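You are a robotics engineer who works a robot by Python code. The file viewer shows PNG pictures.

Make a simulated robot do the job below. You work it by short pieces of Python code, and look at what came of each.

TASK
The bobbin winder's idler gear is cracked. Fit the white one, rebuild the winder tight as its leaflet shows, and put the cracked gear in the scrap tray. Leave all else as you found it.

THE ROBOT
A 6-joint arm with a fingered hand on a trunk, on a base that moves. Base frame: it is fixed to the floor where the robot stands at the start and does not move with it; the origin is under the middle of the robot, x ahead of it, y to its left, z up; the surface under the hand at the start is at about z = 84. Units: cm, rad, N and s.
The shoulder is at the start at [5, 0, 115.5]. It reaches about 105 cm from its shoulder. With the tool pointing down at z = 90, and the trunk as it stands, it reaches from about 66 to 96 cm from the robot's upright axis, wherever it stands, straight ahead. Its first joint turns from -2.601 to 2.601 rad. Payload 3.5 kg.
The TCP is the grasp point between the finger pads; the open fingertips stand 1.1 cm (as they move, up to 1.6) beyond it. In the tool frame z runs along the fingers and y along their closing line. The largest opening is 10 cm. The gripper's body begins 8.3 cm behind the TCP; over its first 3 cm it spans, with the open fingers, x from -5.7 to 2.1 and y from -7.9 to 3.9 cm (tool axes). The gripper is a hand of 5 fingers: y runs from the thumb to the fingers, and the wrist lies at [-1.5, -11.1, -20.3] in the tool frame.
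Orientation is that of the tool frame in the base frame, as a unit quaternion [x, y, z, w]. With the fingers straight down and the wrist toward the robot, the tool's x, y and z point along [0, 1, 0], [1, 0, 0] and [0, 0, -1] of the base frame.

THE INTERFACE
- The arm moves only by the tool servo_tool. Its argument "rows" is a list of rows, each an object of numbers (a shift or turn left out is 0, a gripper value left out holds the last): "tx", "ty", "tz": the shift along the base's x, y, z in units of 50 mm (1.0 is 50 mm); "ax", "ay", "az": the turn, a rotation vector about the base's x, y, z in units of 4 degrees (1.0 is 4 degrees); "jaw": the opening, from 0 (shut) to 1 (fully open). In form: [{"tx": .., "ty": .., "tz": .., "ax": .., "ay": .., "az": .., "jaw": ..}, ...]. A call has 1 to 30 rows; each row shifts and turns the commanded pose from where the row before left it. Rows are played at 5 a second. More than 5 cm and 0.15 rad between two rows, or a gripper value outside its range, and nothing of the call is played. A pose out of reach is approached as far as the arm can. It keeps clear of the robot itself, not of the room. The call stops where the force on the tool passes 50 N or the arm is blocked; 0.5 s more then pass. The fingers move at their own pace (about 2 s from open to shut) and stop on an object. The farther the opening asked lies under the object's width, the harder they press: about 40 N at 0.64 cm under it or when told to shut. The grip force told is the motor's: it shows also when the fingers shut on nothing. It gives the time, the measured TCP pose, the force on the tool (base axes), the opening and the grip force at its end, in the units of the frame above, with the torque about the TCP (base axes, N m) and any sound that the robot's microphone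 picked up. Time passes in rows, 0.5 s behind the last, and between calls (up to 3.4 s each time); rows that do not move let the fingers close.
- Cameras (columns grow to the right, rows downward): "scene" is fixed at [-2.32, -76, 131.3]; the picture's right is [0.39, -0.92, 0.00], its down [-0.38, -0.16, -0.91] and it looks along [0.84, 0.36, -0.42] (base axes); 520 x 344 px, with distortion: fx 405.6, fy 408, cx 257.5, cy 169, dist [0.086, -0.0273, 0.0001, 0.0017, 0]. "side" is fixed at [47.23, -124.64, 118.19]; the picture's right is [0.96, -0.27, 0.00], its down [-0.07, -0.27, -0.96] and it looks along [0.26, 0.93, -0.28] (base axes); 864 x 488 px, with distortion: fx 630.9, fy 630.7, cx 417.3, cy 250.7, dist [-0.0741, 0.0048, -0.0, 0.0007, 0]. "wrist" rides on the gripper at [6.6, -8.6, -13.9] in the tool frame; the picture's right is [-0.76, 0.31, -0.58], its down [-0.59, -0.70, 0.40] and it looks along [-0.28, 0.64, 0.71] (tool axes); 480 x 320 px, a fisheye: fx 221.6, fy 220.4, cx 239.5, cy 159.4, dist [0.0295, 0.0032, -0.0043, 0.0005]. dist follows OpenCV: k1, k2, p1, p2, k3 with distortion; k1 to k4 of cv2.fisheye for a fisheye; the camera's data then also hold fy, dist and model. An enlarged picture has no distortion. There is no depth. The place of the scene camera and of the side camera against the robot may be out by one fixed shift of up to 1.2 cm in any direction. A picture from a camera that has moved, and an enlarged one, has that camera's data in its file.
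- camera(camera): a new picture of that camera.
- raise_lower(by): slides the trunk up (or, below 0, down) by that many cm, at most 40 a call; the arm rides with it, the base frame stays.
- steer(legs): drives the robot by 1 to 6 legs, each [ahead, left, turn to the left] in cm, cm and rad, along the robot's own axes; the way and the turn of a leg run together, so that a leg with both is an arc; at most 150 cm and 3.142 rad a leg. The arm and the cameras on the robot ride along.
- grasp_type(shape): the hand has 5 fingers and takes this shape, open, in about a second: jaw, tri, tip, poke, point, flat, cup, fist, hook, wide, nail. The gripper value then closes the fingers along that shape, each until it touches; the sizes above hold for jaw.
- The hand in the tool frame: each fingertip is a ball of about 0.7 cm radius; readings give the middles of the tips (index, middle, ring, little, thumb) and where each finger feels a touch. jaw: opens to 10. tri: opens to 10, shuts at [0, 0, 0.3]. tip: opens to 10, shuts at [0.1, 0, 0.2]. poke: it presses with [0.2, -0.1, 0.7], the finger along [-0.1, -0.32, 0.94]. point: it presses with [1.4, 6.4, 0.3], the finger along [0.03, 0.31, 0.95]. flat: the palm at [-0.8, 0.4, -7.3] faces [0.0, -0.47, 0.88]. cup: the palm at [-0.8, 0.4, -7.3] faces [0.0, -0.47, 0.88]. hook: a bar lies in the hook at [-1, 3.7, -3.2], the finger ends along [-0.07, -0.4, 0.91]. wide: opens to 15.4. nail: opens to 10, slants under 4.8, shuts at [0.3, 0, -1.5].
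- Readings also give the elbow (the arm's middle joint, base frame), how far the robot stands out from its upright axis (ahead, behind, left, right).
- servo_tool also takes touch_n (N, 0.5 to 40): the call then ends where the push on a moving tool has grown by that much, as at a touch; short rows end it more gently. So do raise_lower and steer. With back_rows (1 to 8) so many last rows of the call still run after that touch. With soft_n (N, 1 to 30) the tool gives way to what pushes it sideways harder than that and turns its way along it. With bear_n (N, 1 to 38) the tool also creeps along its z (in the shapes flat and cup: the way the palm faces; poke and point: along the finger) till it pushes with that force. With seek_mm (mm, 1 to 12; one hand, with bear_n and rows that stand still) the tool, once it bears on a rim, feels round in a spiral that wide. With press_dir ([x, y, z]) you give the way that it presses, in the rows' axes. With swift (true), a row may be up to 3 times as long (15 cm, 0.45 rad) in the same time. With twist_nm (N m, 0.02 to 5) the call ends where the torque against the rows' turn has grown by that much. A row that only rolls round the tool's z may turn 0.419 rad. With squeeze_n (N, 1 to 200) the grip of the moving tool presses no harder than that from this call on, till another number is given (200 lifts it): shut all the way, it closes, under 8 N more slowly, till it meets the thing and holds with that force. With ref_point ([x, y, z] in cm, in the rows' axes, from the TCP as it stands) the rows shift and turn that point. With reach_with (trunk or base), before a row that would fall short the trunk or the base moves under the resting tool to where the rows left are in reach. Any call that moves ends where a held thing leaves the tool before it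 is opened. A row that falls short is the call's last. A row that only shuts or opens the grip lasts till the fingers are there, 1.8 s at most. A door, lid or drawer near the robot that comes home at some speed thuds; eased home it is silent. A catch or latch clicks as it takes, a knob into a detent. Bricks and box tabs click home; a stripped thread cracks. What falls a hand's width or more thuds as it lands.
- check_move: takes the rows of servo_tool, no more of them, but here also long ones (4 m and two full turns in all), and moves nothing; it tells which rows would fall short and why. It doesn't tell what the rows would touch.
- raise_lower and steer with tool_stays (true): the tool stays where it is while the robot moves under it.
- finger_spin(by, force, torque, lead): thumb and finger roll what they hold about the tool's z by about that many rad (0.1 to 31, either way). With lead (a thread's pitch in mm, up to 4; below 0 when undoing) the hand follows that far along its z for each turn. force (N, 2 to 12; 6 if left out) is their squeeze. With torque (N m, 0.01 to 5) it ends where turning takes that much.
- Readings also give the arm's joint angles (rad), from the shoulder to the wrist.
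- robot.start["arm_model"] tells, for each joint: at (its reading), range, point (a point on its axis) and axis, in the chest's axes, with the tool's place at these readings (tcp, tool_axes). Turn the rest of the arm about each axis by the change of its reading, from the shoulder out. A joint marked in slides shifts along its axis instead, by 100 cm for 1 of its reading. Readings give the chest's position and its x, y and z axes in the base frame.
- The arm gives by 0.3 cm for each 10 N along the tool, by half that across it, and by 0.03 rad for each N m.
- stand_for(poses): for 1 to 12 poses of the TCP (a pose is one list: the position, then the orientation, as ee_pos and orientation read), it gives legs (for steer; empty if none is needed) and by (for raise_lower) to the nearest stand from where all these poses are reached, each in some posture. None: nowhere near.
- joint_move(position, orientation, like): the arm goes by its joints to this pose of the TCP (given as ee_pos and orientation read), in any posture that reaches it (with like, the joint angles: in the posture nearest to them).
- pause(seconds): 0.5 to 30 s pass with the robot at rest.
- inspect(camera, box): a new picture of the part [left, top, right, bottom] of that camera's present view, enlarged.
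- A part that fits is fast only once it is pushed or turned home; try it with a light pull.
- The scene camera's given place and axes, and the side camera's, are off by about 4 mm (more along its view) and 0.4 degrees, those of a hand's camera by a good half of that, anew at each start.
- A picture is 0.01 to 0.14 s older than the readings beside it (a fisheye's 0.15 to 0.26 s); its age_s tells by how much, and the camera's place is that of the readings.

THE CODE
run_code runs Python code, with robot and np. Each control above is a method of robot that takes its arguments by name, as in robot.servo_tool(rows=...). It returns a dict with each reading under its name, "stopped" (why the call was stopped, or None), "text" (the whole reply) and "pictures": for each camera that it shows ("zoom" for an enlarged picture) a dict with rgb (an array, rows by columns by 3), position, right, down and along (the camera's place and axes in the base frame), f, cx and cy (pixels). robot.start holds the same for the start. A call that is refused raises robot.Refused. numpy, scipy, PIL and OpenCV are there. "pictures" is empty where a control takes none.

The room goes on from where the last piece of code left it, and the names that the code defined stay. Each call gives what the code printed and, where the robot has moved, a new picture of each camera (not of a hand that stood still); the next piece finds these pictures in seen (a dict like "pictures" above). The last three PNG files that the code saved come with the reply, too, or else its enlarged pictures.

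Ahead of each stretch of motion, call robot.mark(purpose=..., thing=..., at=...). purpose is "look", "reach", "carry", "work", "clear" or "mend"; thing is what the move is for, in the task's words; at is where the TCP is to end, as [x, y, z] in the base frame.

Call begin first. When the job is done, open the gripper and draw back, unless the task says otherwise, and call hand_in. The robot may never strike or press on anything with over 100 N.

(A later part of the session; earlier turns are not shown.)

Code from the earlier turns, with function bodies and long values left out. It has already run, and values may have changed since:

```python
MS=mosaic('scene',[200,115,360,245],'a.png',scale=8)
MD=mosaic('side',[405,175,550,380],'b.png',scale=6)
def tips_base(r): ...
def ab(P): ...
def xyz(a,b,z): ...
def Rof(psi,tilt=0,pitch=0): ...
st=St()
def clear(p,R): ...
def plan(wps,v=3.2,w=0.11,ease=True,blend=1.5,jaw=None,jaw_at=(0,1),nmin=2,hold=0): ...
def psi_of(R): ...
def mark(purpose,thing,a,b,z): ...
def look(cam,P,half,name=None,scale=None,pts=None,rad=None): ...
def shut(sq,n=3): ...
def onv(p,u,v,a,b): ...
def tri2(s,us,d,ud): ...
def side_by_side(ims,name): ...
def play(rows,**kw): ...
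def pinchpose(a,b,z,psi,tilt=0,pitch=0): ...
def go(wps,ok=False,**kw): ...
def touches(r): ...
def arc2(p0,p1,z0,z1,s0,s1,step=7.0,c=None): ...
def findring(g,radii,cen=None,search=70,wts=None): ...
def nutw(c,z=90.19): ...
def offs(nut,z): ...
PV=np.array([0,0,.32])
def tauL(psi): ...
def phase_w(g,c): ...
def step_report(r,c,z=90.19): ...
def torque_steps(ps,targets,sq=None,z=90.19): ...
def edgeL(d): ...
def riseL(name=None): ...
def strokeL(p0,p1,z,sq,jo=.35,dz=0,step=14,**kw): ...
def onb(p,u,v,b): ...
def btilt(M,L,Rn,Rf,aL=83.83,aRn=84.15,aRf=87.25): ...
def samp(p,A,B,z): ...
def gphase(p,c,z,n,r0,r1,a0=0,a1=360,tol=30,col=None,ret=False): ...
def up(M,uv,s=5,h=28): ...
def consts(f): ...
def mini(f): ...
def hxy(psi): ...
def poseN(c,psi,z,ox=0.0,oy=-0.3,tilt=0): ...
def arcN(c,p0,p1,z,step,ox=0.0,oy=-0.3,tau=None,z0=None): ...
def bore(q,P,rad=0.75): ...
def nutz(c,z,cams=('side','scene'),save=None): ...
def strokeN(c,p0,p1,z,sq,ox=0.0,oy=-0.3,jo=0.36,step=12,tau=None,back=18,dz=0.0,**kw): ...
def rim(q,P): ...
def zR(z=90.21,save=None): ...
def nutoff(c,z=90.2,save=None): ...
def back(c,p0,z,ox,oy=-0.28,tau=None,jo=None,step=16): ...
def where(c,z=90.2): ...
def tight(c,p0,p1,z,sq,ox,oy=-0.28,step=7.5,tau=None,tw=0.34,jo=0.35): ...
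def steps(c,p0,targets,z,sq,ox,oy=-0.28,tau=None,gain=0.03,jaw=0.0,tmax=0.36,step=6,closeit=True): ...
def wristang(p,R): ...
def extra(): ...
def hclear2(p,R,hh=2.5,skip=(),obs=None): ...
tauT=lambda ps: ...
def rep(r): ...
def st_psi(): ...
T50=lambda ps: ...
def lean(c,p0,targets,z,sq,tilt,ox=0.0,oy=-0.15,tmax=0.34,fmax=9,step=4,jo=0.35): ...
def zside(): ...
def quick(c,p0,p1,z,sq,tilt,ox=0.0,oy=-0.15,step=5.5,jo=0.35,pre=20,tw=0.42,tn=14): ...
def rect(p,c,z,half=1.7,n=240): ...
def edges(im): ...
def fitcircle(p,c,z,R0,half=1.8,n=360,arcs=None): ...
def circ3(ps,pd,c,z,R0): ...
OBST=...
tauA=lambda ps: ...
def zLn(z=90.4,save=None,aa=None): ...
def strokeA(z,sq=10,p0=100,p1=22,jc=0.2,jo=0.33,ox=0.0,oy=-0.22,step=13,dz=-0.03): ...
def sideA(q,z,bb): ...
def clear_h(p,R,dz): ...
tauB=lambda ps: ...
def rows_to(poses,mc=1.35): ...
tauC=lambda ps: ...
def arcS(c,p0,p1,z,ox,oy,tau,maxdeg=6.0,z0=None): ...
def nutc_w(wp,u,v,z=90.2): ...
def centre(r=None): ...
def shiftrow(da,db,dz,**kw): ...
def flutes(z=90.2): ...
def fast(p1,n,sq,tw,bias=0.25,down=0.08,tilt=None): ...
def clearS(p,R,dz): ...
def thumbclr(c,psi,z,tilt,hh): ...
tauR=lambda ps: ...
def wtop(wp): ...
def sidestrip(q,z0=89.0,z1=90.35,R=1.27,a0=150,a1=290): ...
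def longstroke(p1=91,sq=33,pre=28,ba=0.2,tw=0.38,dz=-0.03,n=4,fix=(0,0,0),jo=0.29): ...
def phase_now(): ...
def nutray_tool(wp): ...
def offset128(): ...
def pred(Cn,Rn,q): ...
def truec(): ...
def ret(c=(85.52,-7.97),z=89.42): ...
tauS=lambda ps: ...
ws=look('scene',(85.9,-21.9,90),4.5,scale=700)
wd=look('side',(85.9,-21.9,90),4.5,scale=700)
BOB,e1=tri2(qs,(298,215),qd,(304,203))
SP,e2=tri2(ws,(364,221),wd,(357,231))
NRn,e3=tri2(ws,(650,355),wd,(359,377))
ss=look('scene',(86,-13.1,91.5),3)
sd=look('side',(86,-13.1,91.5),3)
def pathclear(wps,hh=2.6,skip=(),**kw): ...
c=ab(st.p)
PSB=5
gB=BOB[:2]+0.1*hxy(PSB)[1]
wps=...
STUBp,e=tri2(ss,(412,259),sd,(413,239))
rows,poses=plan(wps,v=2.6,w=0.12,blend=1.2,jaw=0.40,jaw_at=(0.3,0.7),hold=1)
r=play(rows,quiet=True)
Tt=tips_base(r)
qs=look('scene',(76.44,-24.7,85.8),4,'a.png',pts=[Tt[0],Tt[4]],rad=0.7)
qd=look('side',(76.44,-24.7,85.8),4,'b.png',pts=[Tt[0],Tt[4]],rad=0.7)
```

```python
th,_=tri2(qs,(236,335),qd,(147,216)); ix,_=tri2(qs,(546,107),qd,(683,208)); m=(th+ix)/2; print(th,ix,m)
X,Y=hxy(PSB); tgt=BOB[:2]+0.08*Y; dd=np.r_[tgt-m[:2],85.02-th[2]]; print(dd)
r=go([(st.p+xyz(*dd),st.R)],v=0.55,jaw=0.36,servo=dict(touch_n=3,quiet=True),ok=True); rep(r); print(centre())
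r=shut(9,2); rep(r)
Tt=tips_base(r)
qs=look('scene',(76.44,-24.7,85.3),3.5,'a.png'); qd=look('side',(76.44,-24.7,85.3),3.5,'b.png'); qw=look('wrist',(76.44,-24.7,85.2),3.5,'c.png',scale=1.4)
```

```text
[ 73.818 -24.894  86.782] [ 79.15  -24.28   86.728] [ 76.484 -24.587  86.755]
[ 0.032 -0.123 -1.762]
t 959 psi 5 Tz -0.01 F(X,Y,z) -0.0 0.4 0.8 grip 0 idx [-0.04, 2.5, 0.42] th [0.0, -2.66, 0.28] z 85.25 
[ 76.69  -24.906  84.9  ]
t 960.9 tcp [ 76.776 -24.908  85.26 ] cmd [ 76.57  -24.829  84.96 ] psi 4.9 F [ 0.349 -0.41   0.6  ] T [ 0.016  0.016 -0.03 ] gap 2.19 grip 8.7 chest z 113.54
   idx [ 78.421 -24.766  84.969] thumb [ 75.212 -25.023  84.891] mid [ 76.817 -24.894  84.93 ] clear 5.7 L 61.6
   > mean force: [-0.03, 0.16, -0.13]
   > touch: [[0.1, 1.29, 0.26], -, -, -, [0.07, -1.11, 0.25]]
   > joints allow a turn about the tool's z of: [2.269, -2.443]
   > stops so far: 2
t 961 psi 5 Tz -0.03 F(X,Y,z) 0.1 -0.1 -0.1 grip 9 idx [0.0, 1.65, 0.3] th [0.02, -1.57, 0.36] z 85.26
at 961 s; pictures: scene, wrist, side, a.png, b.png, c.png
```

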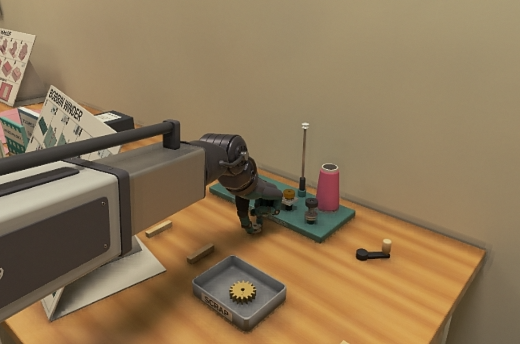

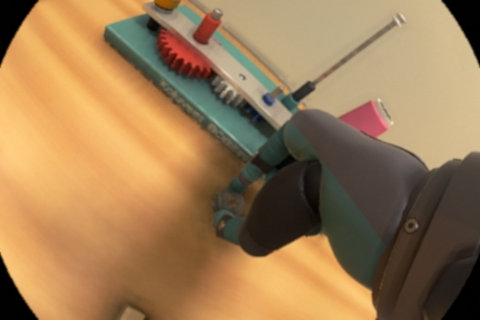

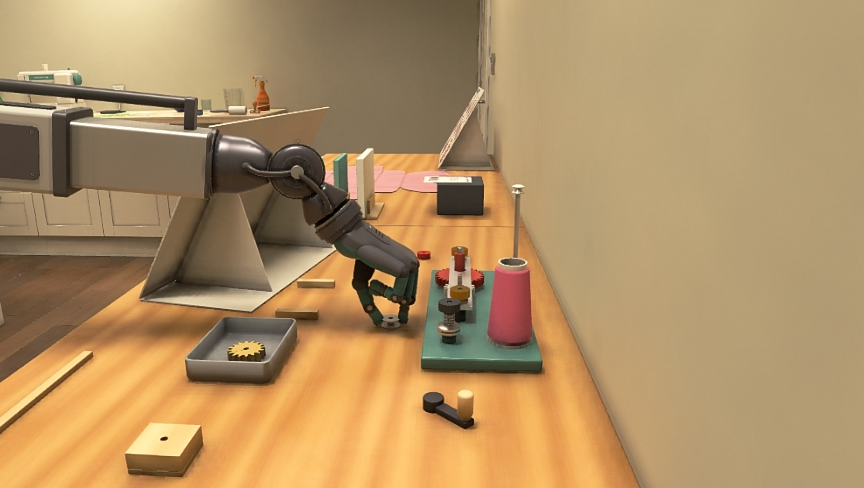

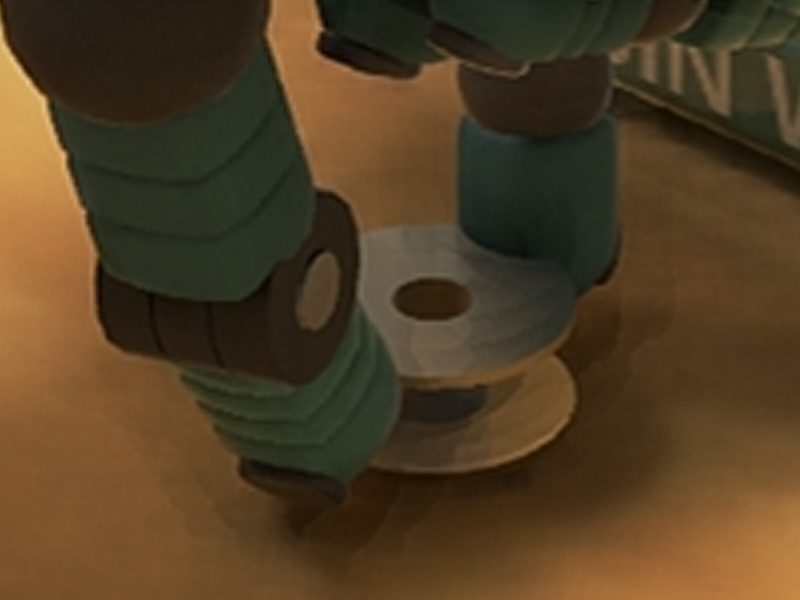

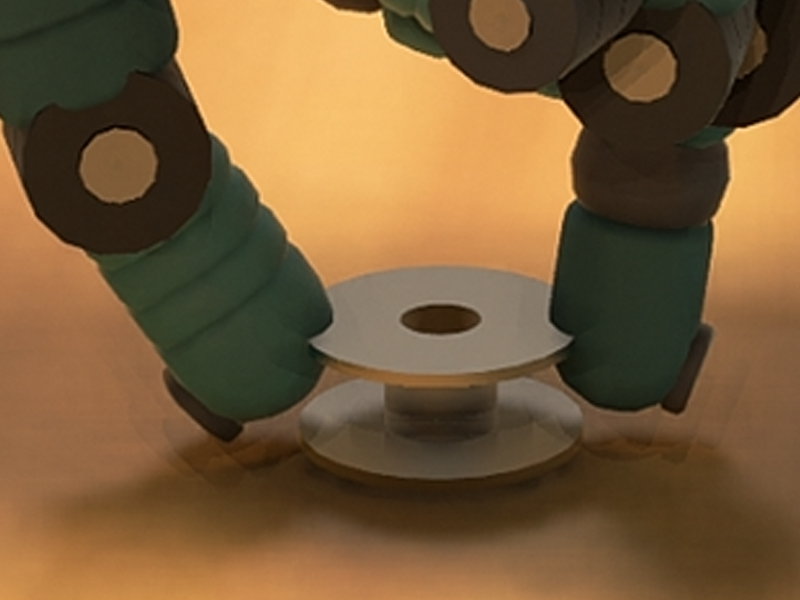

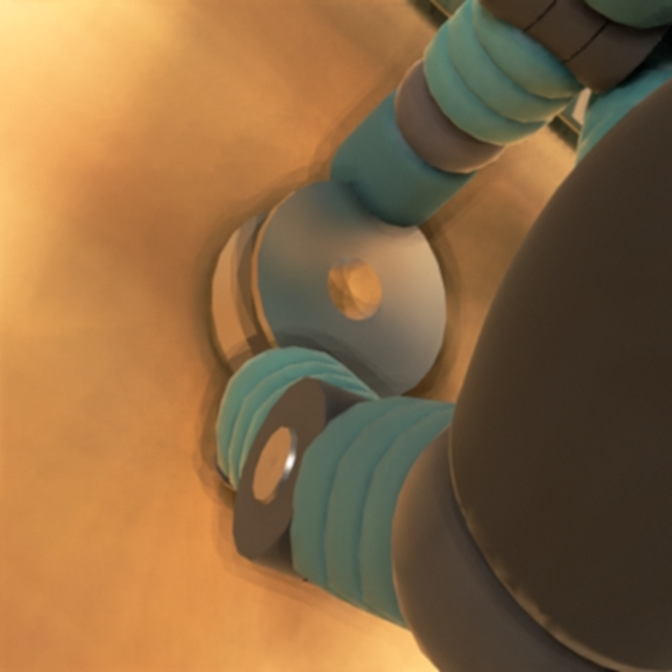

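```python
hb,e=tri2(qs,(433,298),qd,(441,319)); print(hb,e,ab(st.p))
off=hb-ab(st.p)
tg=np.array([SP[0],SP[1],92.05])-off; c=ab(st.p); R5=st.R
wps=[(xyz(c[0],c[1],c[2]+2.5),R5),(xyz(c[0]+1.6,c[1]+0.6,91.6),R5),(xyz(tg[0]-2.0,tg[1]-0.5,tg[2]+1.1),R5),(xyz(tg[0],tg[1],tg[2]+0.9),R5),(xyz(*tg),R5)]
pathclear(wps,hh=1.7,v=2.0,blend=1.0)
mark('carry','bobbin',tg[0],tg[1],tg[2]-2.0)
r=go(wps,v=2.0,blend=1.0,hold=1,servo=dict(quiet=True)); rep(r); print(centre())
qs=look('scene',(SP[0],SP[1],91),3,'a.png'); qd=look('side',(SP[0],SP[1],91),3,'b.png'); qw=look('wrist',(SP[0],SP[1],91.3),3.5,'c.png',scale=1.4)
```

```text
[ 76.716 -24.709  85.228] [0.01, 0.01] [ 76.57  -24.829  84.96 ]
0 [ 76.6 -24.8  85. ] 5 [ 5.6 61.6] (4.03, 'nutR') 83.8
1 [ 76.6 -24.8  85.3] 5 [ 5.6 61.5] (4.03, 'nutR') 84.2
2 [ 76.6 -24.8  86.5] 5 [ 5.6 61.4] (4.03, 'nutR') 85.3
3 [ 76.9 -24.7  88.2] 5 [ 5.6 61.5] (3.97, 'nutR') 87.0
4 [ 77.5 -24.5  89.9] 5 [ 5.5 62.1] (4.24, 'nutR') 88.8
5 [ 78.4 -24.2  91.4] 5 [ 5.4 63. ] (4.39, 'nutR') 90.3
6 [ 80.  -23.7  92. ] 5 [ 5.4 64.6] (3.39, 'nutR') 90.9
7 [ 81.8 -23.1  92.4] 5 [ 5.3 66.5] (2.08, 'spindle') 91.3
8 [ 83.5 -22.6  92.8] 5 [ 5.2 68.3] (1.17, 'spindle') 91.6
9 [ 85.2 -22.1  92.7] 5 [ 5.2 70. ] (1.08, 'spindle') 91.5
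10 [ 85.8 -22.   92.2] 5 [ 5.2 70.7] (0.97, 'spindle') 91.0
11 [ 85.8 -22.   91.8] 5 [ 5.2 70.7] (0.73, 'spindle') 90.6
t 964 psi 5 Tz 0.01 F(X,Y,z) 0.5 0.5 -0.4 grip 9 idx [0.0, 1.65, 0.3] th [0.02, -1.57, 0.36] z 92.06 
[ 85.865 -21.906  91.73 ]
at 964 s; pictures: scene, wrist, side, a.png, b.png, c.png
```

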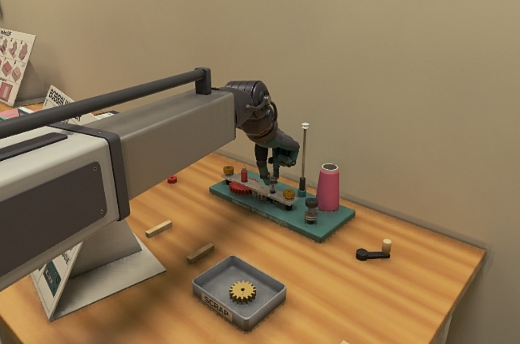

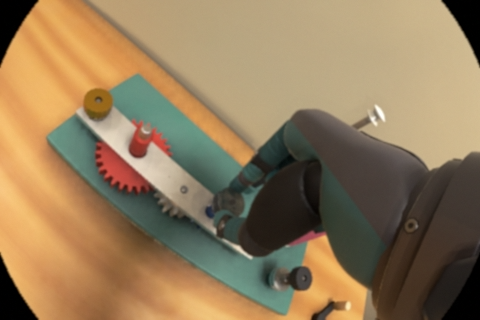

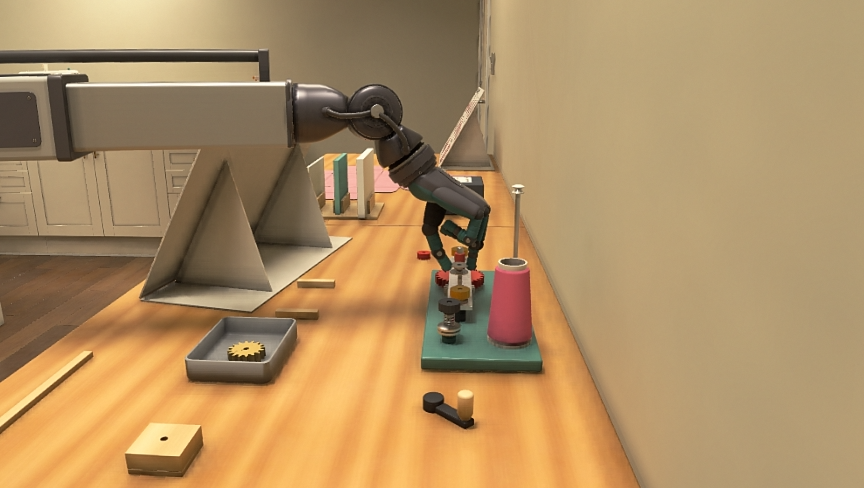

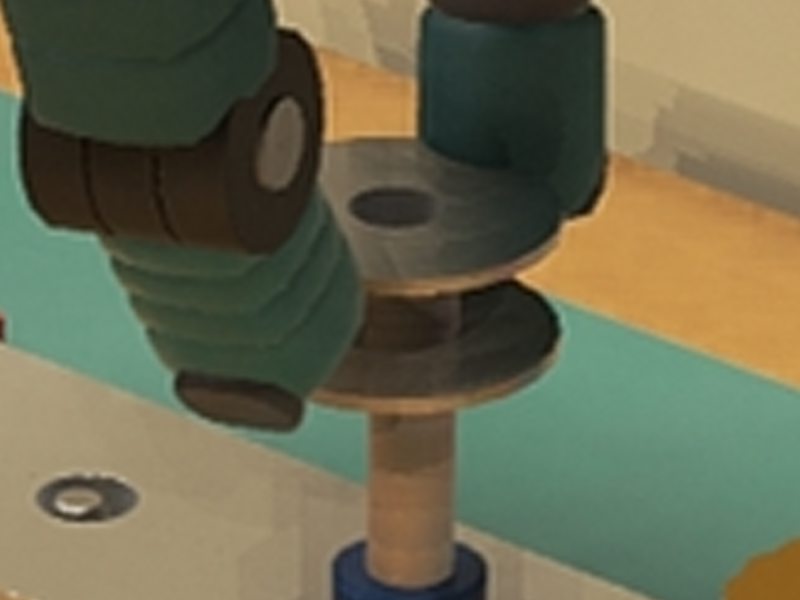

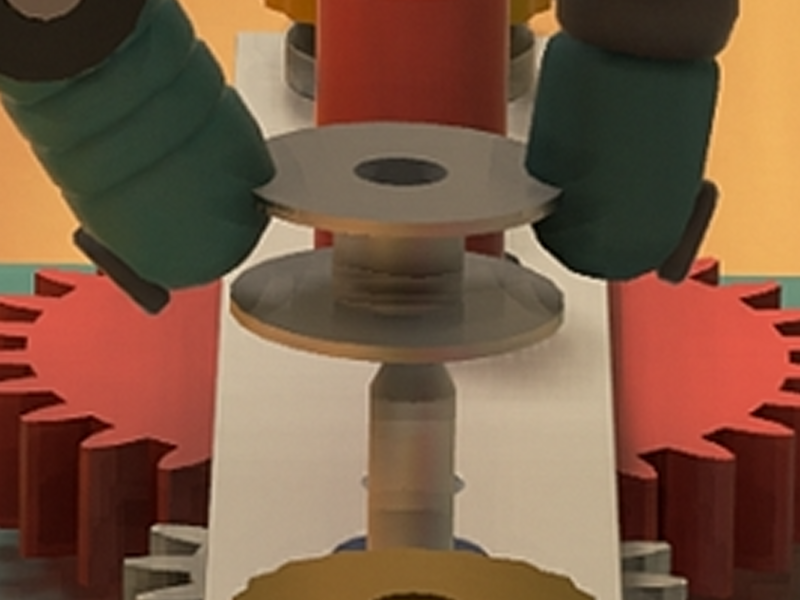

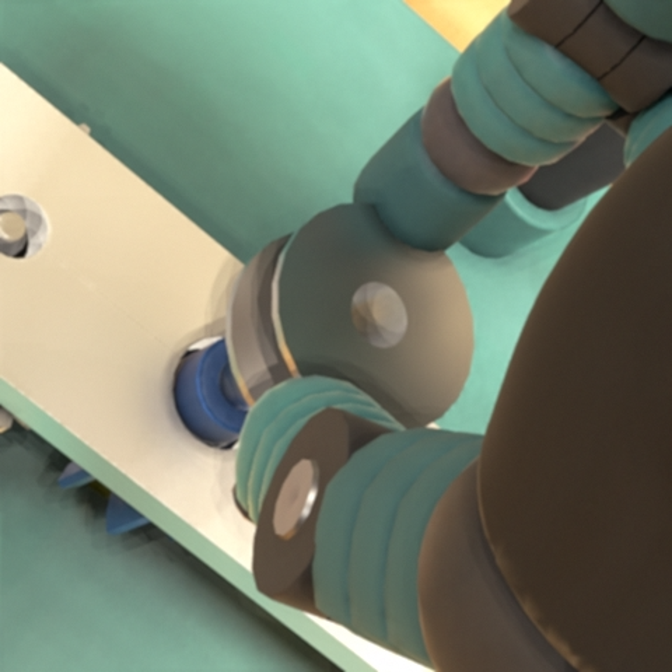

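```python
hb2,e=tri2(qs,(393,207),qd,(401,171)); print(hb2,e)
p0=st.p.copy()
r=go([(p0+xyz(0.12,-0.11,-0.12),st.R),(p0+xyz(0.12,-0.11,-2.05),st.R)],v=0.3,ease=False,blend=0.05,servo=dict(touch_n=6,quiet=True),ok=True); rep(r); print(r['text'][:900]); print(ab(st.p)-ab(p0))
qs=look('scene',(SP[0],SP[1],89.8),3,'a.png'); qd=look('side',(SP[0],SP[1],90),3,'b.png'); qw=look('wrist',(SP[0],SP[1],89.8),3.5,'c.png',scale=1.4)
```

```text
[ 85.859 -21.749  92.001] [0.0, 0.0]
t 966 psi 5 Tz 0.02 F(X,Y,z) 0.8 -0.2 2.7 grip 9 idx [0.0, 1.65, 0.3] th [0.12, -1.55, 0.16] z 90.12 
time: 965.5
ee_pos: [74.5, -48.3, 90.12]
orientation: [0.786, 0.618, 0.002, 0.002]
force: [0.0, 0.8, 2.7]
wrist_torque: [0.0, -0.02, 0.02]
finger_gap: 2.19
grip_force: 8.9
shape: tip
fingertips: [[0.0, 1.65, 0.3], [-0.83, -1.56, -4.83], [-2.35, -2.02, -5.5], [-3.11, -1.71, -6.26], [0.12, -1.55, 0.16]]
touch: [[0.04, 1.33, 0.33], -, -, -, [-0.06, -1.14, 0.38]]
joint angles: [-0.264, 1.525, 0.0, 0.229, -0.113, -0.883, 0.194]
elbow: [53.17, -46.31, 110.84]
joints allow a turn about the tool's z of: [1.396, -1.396]
trunk travel left (down, up): [-63.1, 7.9]
robot x, y, heading: [-11.94, -39.62, -0.35]
stands out: [88.5, 33.0, 31.6, 31.2]
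chest position: [-11.96, -39.28, 113.55]
chest axes: [[0.9394, -0.3428, 0.0006], [0.3428, 0.9394, -0.0011], [-0.0002, 0.0012, 1.0]]
heard: snap
stops so far: 2
[ 0.143 -0.11  -2.05 ]
at 966 s; pictures: scene, wrist, side, a.png, b.png, c.png
```

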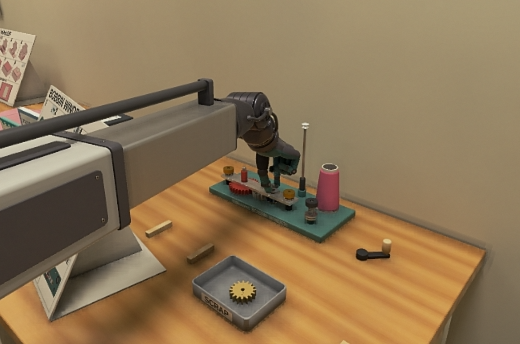

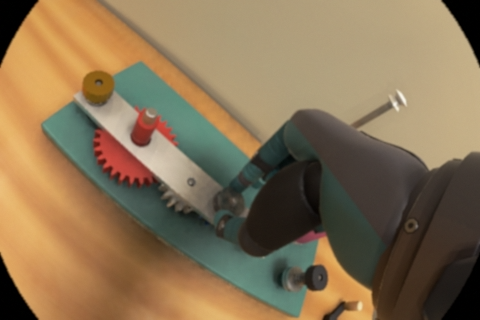

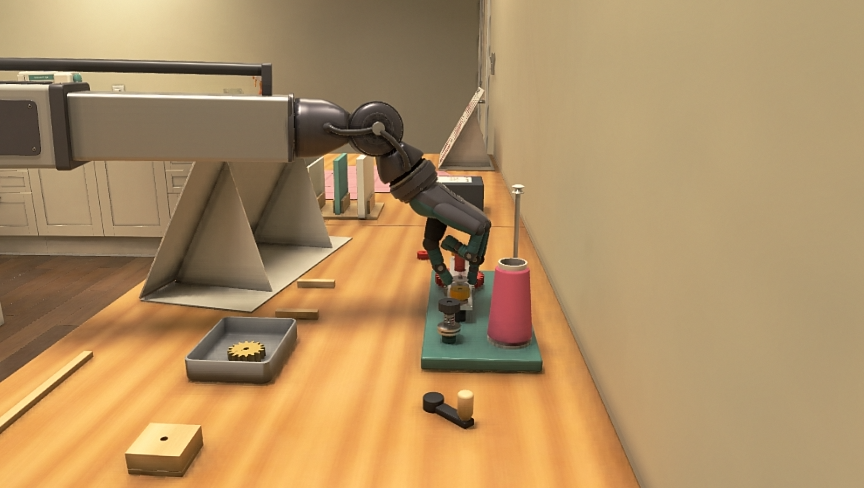

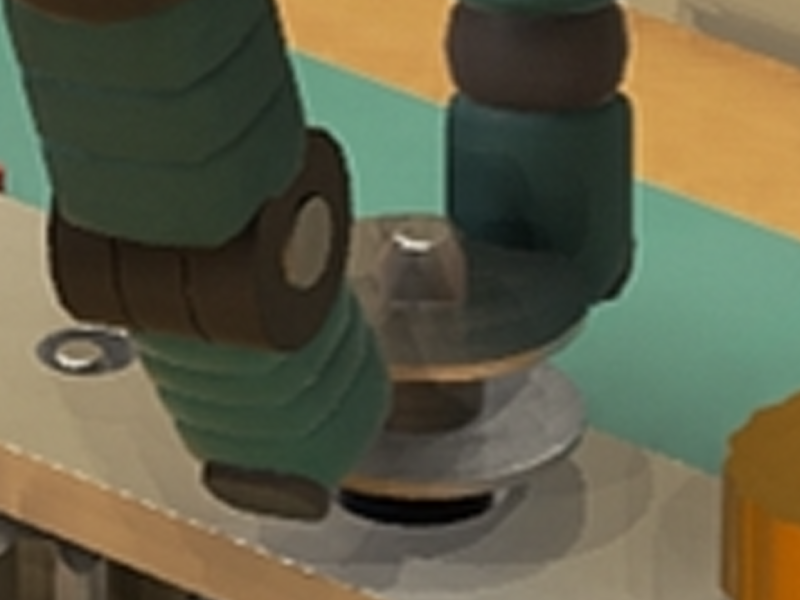

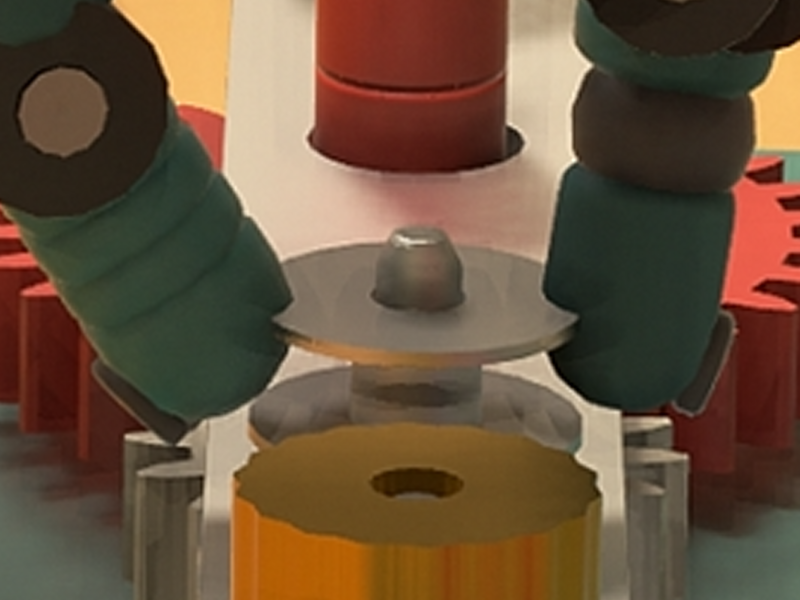

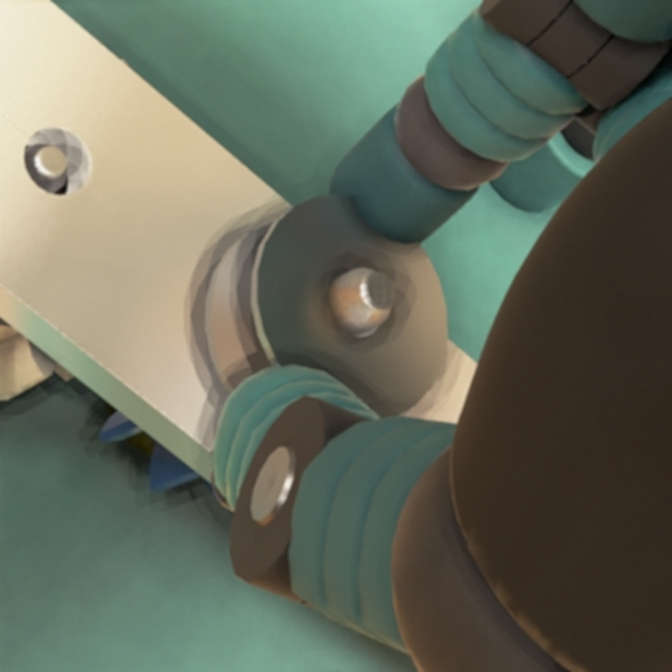

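```python
print('bobbin top',onv(qd,418,296,SP[0]+0.04,SP[1]))
cs=look('scene',(84.8,-47.5,85.5),5,'a.png'); cd=look('side',(84.8,-47.5,85.5),5,'b.png')
side_by_side([MS['rgb'][:,:,:]],'c.png') if False else None
print(MS['rgb'].shape,MD['rgb'].shape)
```

```text
bobbin top [ 86.011 -21.871  90.055]
(1027, 1271, 3) (1235, 874, 3)
at 966 s; pictures: a.png, b.png
```

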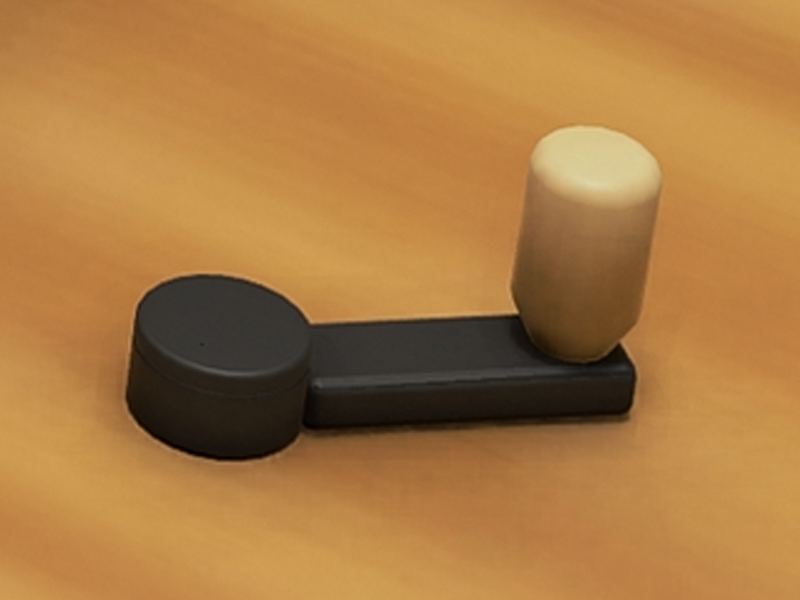

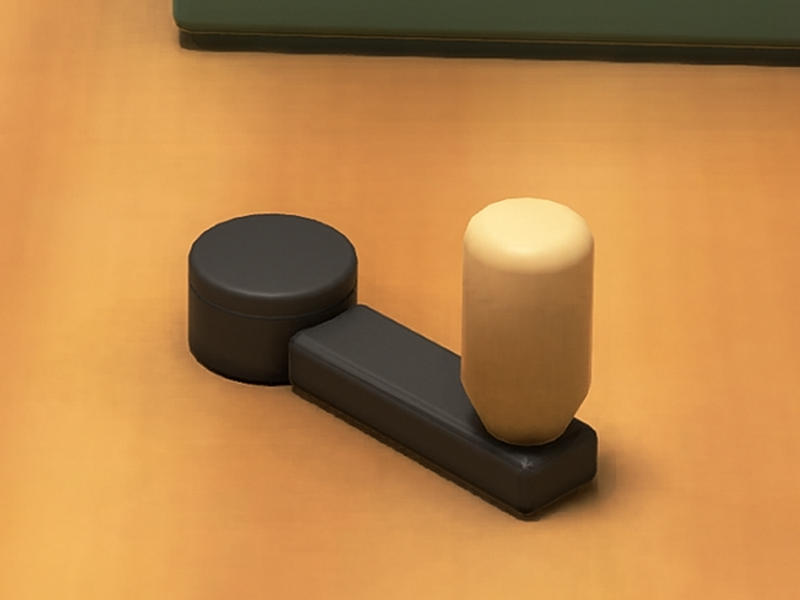

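```python
HUB,e1=tri2(cs,(223,323),cd,(273,256)); KNB,e2=tri2(cs,(596,157),cd,(529,225)); AR,e3=tri2(cs,(318,381),cd,(292,342))
dv=KNB[:2]-HUB[:2]; PSC=float(np.degrees(np.arctan2(dv[1],dv[0]))); print(HUB,e1,KNB,e2,AR,e3,np.linalg.norm(dv),PSC)
print('hub bottom',onv(cd,273,385-43,HUB[0],HUB[1]))
STUB=STUBp[:2].copy(); OBST['stub']=[(*STUB,0.78,91.05),(*STUB,0.46,91.97)]; OBST['spindle']=[(SP[0],SP[1],0.32,90.57),(SP[0],SP[1],1.25,90.05)]
for ps in (0,10,15,20,25,30,40):
    X,Y=hxy(ps); g=STUB+2.14*Y
    print(ps,[np.round(clear(*pinchpose(g[0],g[1],z,ps,t,0)),1) for z,t in ((92,0),(94,0),(92,8))])
for pit in (-6,6):
    R=Rof(PSC,0,pit); print(pit,'index z offset',R.apply([0,3.8,0])[2])
print(robot.start['fingertips'])
```

```text
[ 83.137 -45.92   85.311] [0.03, 0.03] [ 86.32  -49.062  87.577] [0.01, 0.01] [ 83.432 -47.132  84.813] [0.06, 0.06] 4.472267064683239 -44.62648451645265
hub bottom [ 83.134 -45.92   84.033]
0 [array([ 0. , 75.7]), array([ 0. , 75.7]), array([ 0.9, 74.8])]
10 [array([ 0.2, 75.6]), array([ 0.2, 75.6]), array([ 2. , 75.2])]
15 [array([ 0.7, 75.6]), array([ 0.7, 75.6]), array([ 2.6, 75.5])]
20 [array([ 1.2, 75.7]), array([ 1.2, 75.7]), array([ 3.1, 75.9])]
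25 [array([ 1.7, 75.9]), array([ 1.7, 75.9]), array([ 3.6, 76.3])]
30 [array([ 2.2, 76.2]), array([ 2.2, 76.2]), array([ 4. , 76.9])]
40 [array([ 3.1, 76.9]), array([ 3.1, 76.9]), array([ 4.8, 78.1])]
-6 index z offset 0.39720816041708323
6 index z offset -0.39720816041708323
[[0.61, 5.54, 0.04], [-1.08, 5.69, 0.43], [-2.81, 5.72, 0.01], [-4.3, 5.26, -2.11], [-0.01, -5.8, 0.23]]
at 966 s; pictures: none, as the robot has not moved
```

```python
PIT=-6; Xc,Yc=hxy(PSC); gC=HUB[:2]+2.10*Yc
zC=84.1+0.94+0.36   # middle of the two tips at the grasp
pH,RC=pinchpose(gC[0],gC[1],zC+1.3,PSC,0,PIT); c=ab(st.p); h=ab(pH)
mark('clear','bobbin',c[0],c[1],c[2]+3)
r=play([dict(jaw=0.36)],quiet=True); rep(r)
wps=[(xyz(c[0],c[1],c[2]+2.6),st.R),(xyz(83.5,-25,94.6),Rof(2)),(xyz(81.5,-36,94.6),Rof(-20,0,-3)),(xyz(h[0]-0.4,h[1]+1.2,92.0),Rof(PSC+3,0,PIT)),(xyz(h[0],h[1],90.2),RC),(pH,RC)]
pathclear(wps,hh=4.0,v=2.6,blend=1.3)
```

```text
t 967 psi 5 Tz 0.00 F(X,Y,z) 0.2 -0.2 1.1 grip 0 idx [-0.06, 2.5, 0.39] th [-0.03, -2.62, 0.25] z 89.92 
0 [ 85.9 -22.1  89.7] 5 [ 5.3 70.8] (1.6, 'spindle') 88.6
1 [ 85.9 -22.1  90. ] 5 [ 5.3 70.8] (1.88, 'spindle') 88.9
2 [ 85.9 -22.1  90.9] 5 [ 5.3 70.8] (2.0, 'spindle') 89.8
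3 [ 85.7 -22.4  92.2] 5 [ 5.4 70.5] (2.29, 'spindle') 91.1
4 [ 84.7 -23.5  93.4] 4 [ 5.8 69.2] (2.71, 'mast') 92.3
5 [ 83.5 -25.3  94.5] 1 [ 6.6 67.7] (3.2, 'nutR') 93.3
6 [ 83.  -27.7  94.6] -3 [ 7.5 66.6] (3.33, 'nutR') 93.4
7 [ 82.6 -30.1  94.6] -8 [ 8.4 65.6] (2.42, 'cone') 93.4
8 [ 82.1 -32.6  94.6] -13 [ 9.4 64.8] (2.6, 'tens') 93.3
9 [ 81.7 -35.   94.6] -18 [10.4 64.1] (3.03, 'tens') 93.3
10 [ 81.9 -37.4  94.2] -23 [11.3 64.1] (4.56, 'tens') 92.9
11 [ 82.5 -39.7  93.6] -28 [12.2 64.8] (5.31, 'tens') 92.2
12 [ 83.1 -42.1  93.1] -33 [13.2 65.5] (6.03, 'tens') 91.6
13 [ 83.7 -44.4  92.5] -38 [14.1 66.4] (7.21, 'tens') 90.9
14 [ 84.3 -46.4  91.4] -42 [14.9 67.4] (8.14, 'tens') 89.9
15 [ 84.6 -47.3  89.7] -44 [15.2 68. ] (7.82, 'cone') 88.1
16 [ 84.6 -47.4  88.2] -45 [15.3 68.2] (6.89, 'cone') 86.7
17 [ 84.6 -47.4  87.3] -45 [15.3 68.3] (6.43, 'cone') 85.8
18 [ 84.6 -47.4  87. ] -45 [15.3 68.4] (6.28, 'cone') 85.5
at 967 s; pictures: scene, wrist, side
```

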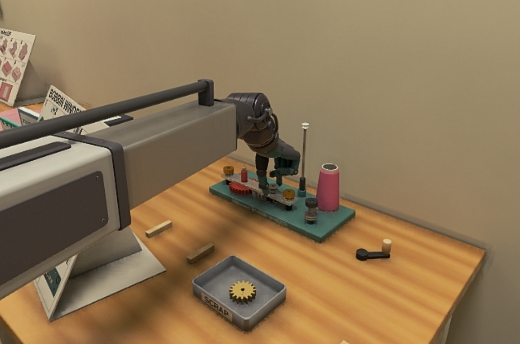

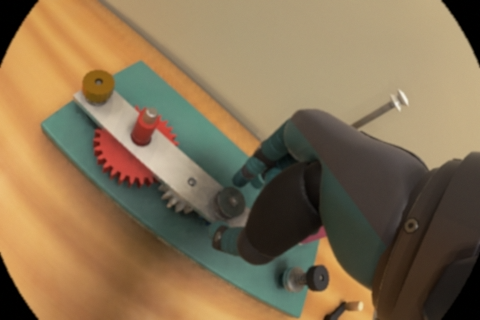

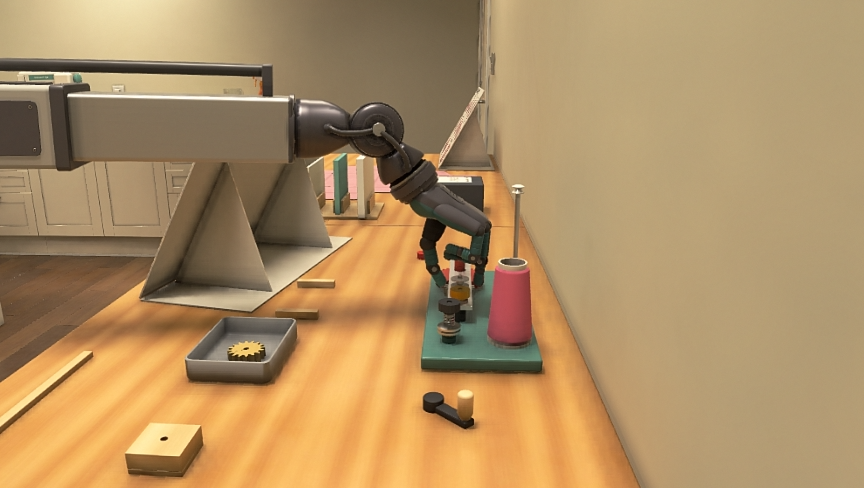

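```python
mark('reach','crank',h[0],h[1],h[2]-1.3)
r=go(wps,v=2.6,blend=1.3,jaw=0.80,jaw_at=(0.42,0.75),hold=1,servo=dict(quiet=True)); rep(r); print(r['fingertips'])
Tt=tips_base(r); print(np.round([ab(Tt[0]),ab(Tt[4])],2),centre())
qs=look('scene',(gC[0],gC[1],86.5),6.5,'a.png',pts=[Tt[0],Tt[4]],rad=0.7,scale=1000); qd=look('side',(gC[0],gC[1],86.5),6,'b.png',pts=[Tt[0],Tt[4]],rad=0.7,scale=1000); qw=look('wrist',(gC[0],gC[1],86),6,'c.png',scale=1.4)
```

```text
t 971 psi -45 Tz -0.01 F(X,Y,z) -0.0 0.7 0.5 grip 0 idx [0.04, 4.66, 0.28] th [0.04, -4.85, 0.29] z 87.39 
[[0.04, 4.66, 0.28], [-0.89, -1.26, -3.27], [-2.34, -1.65, -4.12], [-3.28, -1.57, -4.89], [0.04, -4.85, 0.29]]
[[ 88.13 -50.64  87.62]
 [ 81.43 -43.98  86.57]] [ 84.778 -47.311  87.096]
at 971 s; pictures: scene, wrist, side, a.png, b.png, c.png
```

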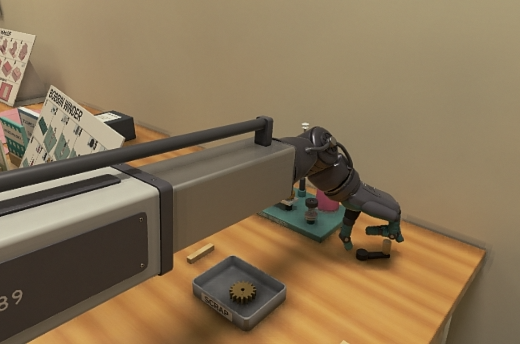

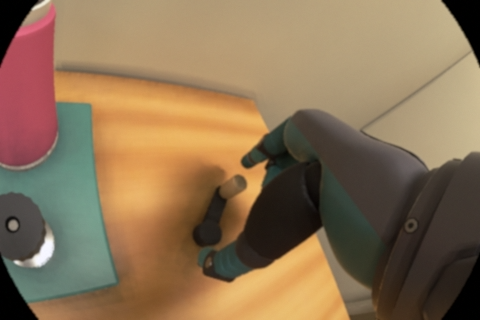

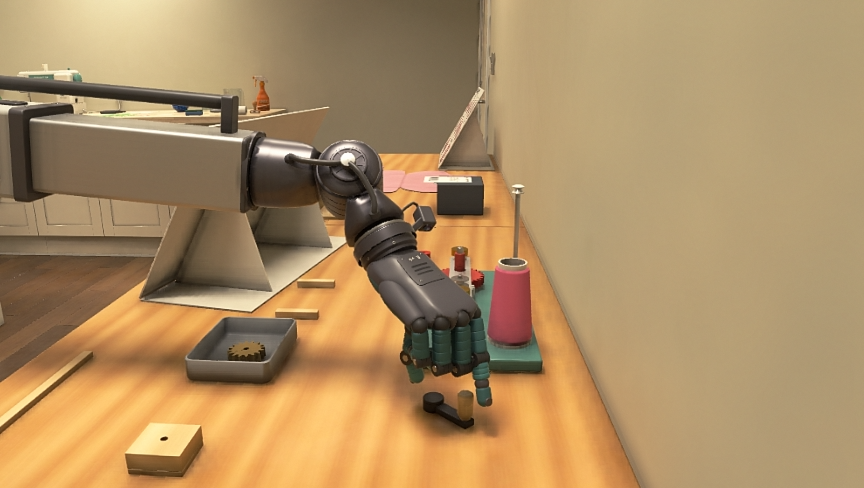

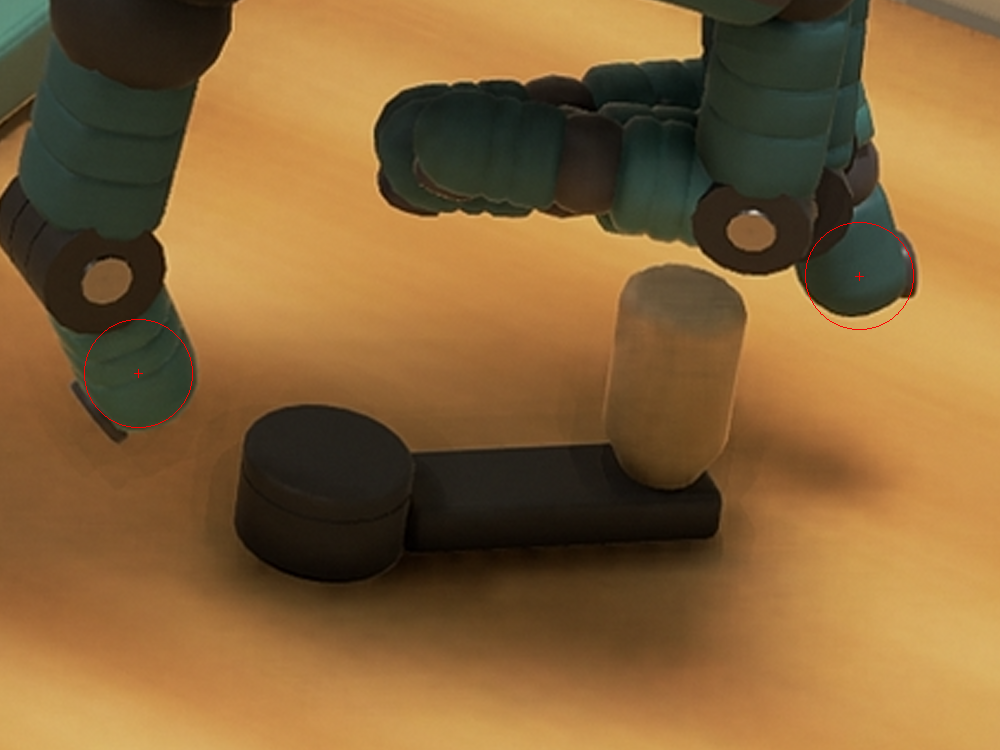

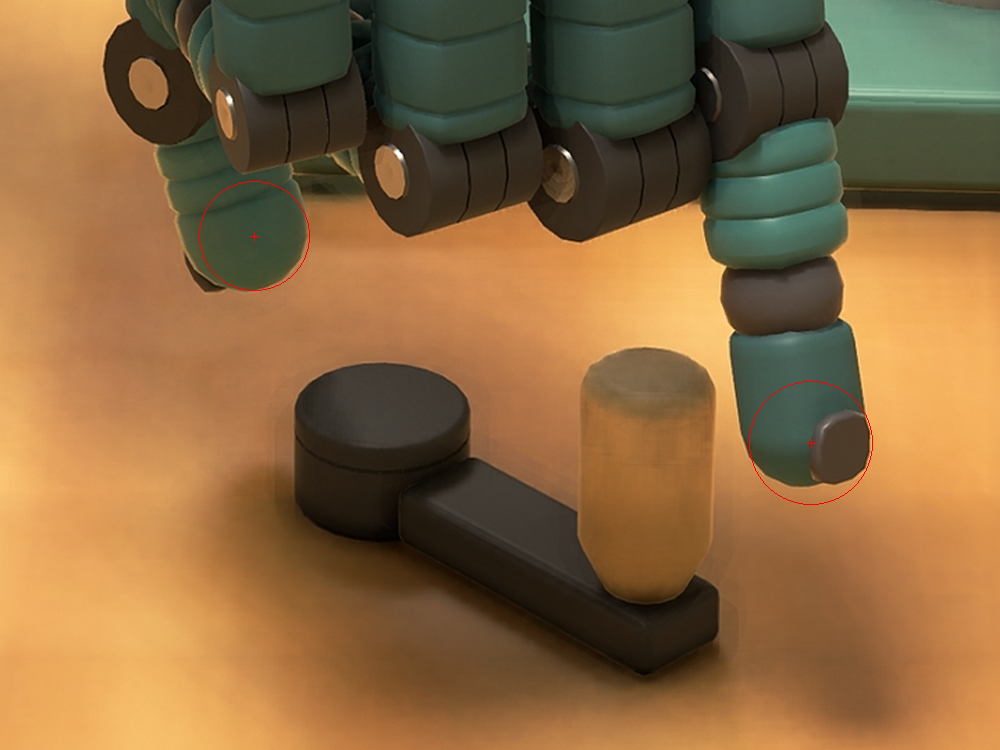

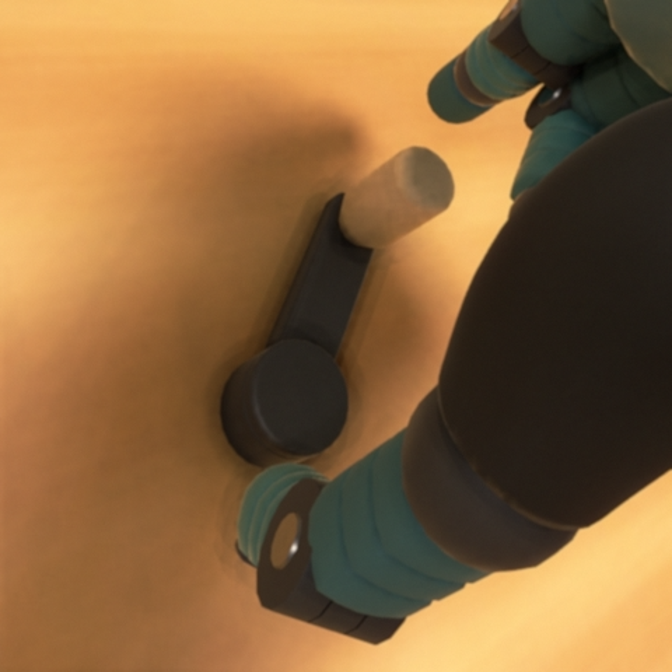

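```python
th,e1=tri2(qs,(141,373),qd,(252,235)); ix,e2=tri2(qs,(853,264),qd,(805,428)); m=(th+ix)/2
print(th,e1,ix,e2,m,'line',np.degrees(np.arctan2(*(ix-th)[[1,0]])),'X off thumb %.2f index %.2f'%((th[:2]-HUB[:2])@Xc,(ix[:2]-KNB[:2])@Xc),'Y mid %.2f'%((m[:2]-HUB[:2])@Yc))
dpsi=PSC-np.degrees(np.arctan2(*(ix-th)[[1,0]])); print(dpsi)
```

```text
[ 81.402 -44.03   86.613] [0.01, 0.01] [ 88.07  -50.556  87.782] [0.02, 0.02] [ 84.736 -47.293  87.198] line -44.384054935402176 X off thumb 0.13 index 0.17 Y mid 2.10
-0.24242958105047308
at 971 s; pictures: none, as the robot has not moved
```

```python
PIT=-3.5; R2=Rof(PSC,0,PIT)
cc=ab(st.p+st.R.apply(PV)); dz=(85.02+4.8*np.sin(np.radians(3.5))+0.08)-m[2]; dxy=-0.15*Xc
p2,_=pinchpose(cc[0]+dxy[0],cc[1]+dxy[1],cc[2]+dz,PSC,0,PIT); print(dz,dxy)
r=go([(p2,R2)],v=0.55,jaw=0.74,servo=dict(touch_n=3,quiet=True),ok=True); rep(r); print(centre())
Tt=tips_base(r); print(np.round([ab(Tt[0]),ab(Tt[4])],2))
qs=look('scene',(gC[0],gC[1],86),6,'a.png',pts=[Tt[0],Tt[4]],rad=0.7,scale=1000); qd=look('side',(gC[0],gC[1],86),5.5,'b.png',pts=[Tt[0],Tt[4]],rad=0.7,scale=1000)
```

```text
-1.8044757819887138 [-0.105 -0.107]
t 973 psi -45 Tz 0.00 F(X,Y,z) 0.2 0.2 2.2 grip 0 idx [0.01, 4.32, 0.31] th [-0.01, -4.62, 0.32] z 85.46 
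[ 84.52  -47.377  85.136]
[[ 87.7  -50.51  85.44]
 [ 81.34 -44.25  84.83]]
at 973 s; pictures: scene, wrist, side, a.png, b.png
```

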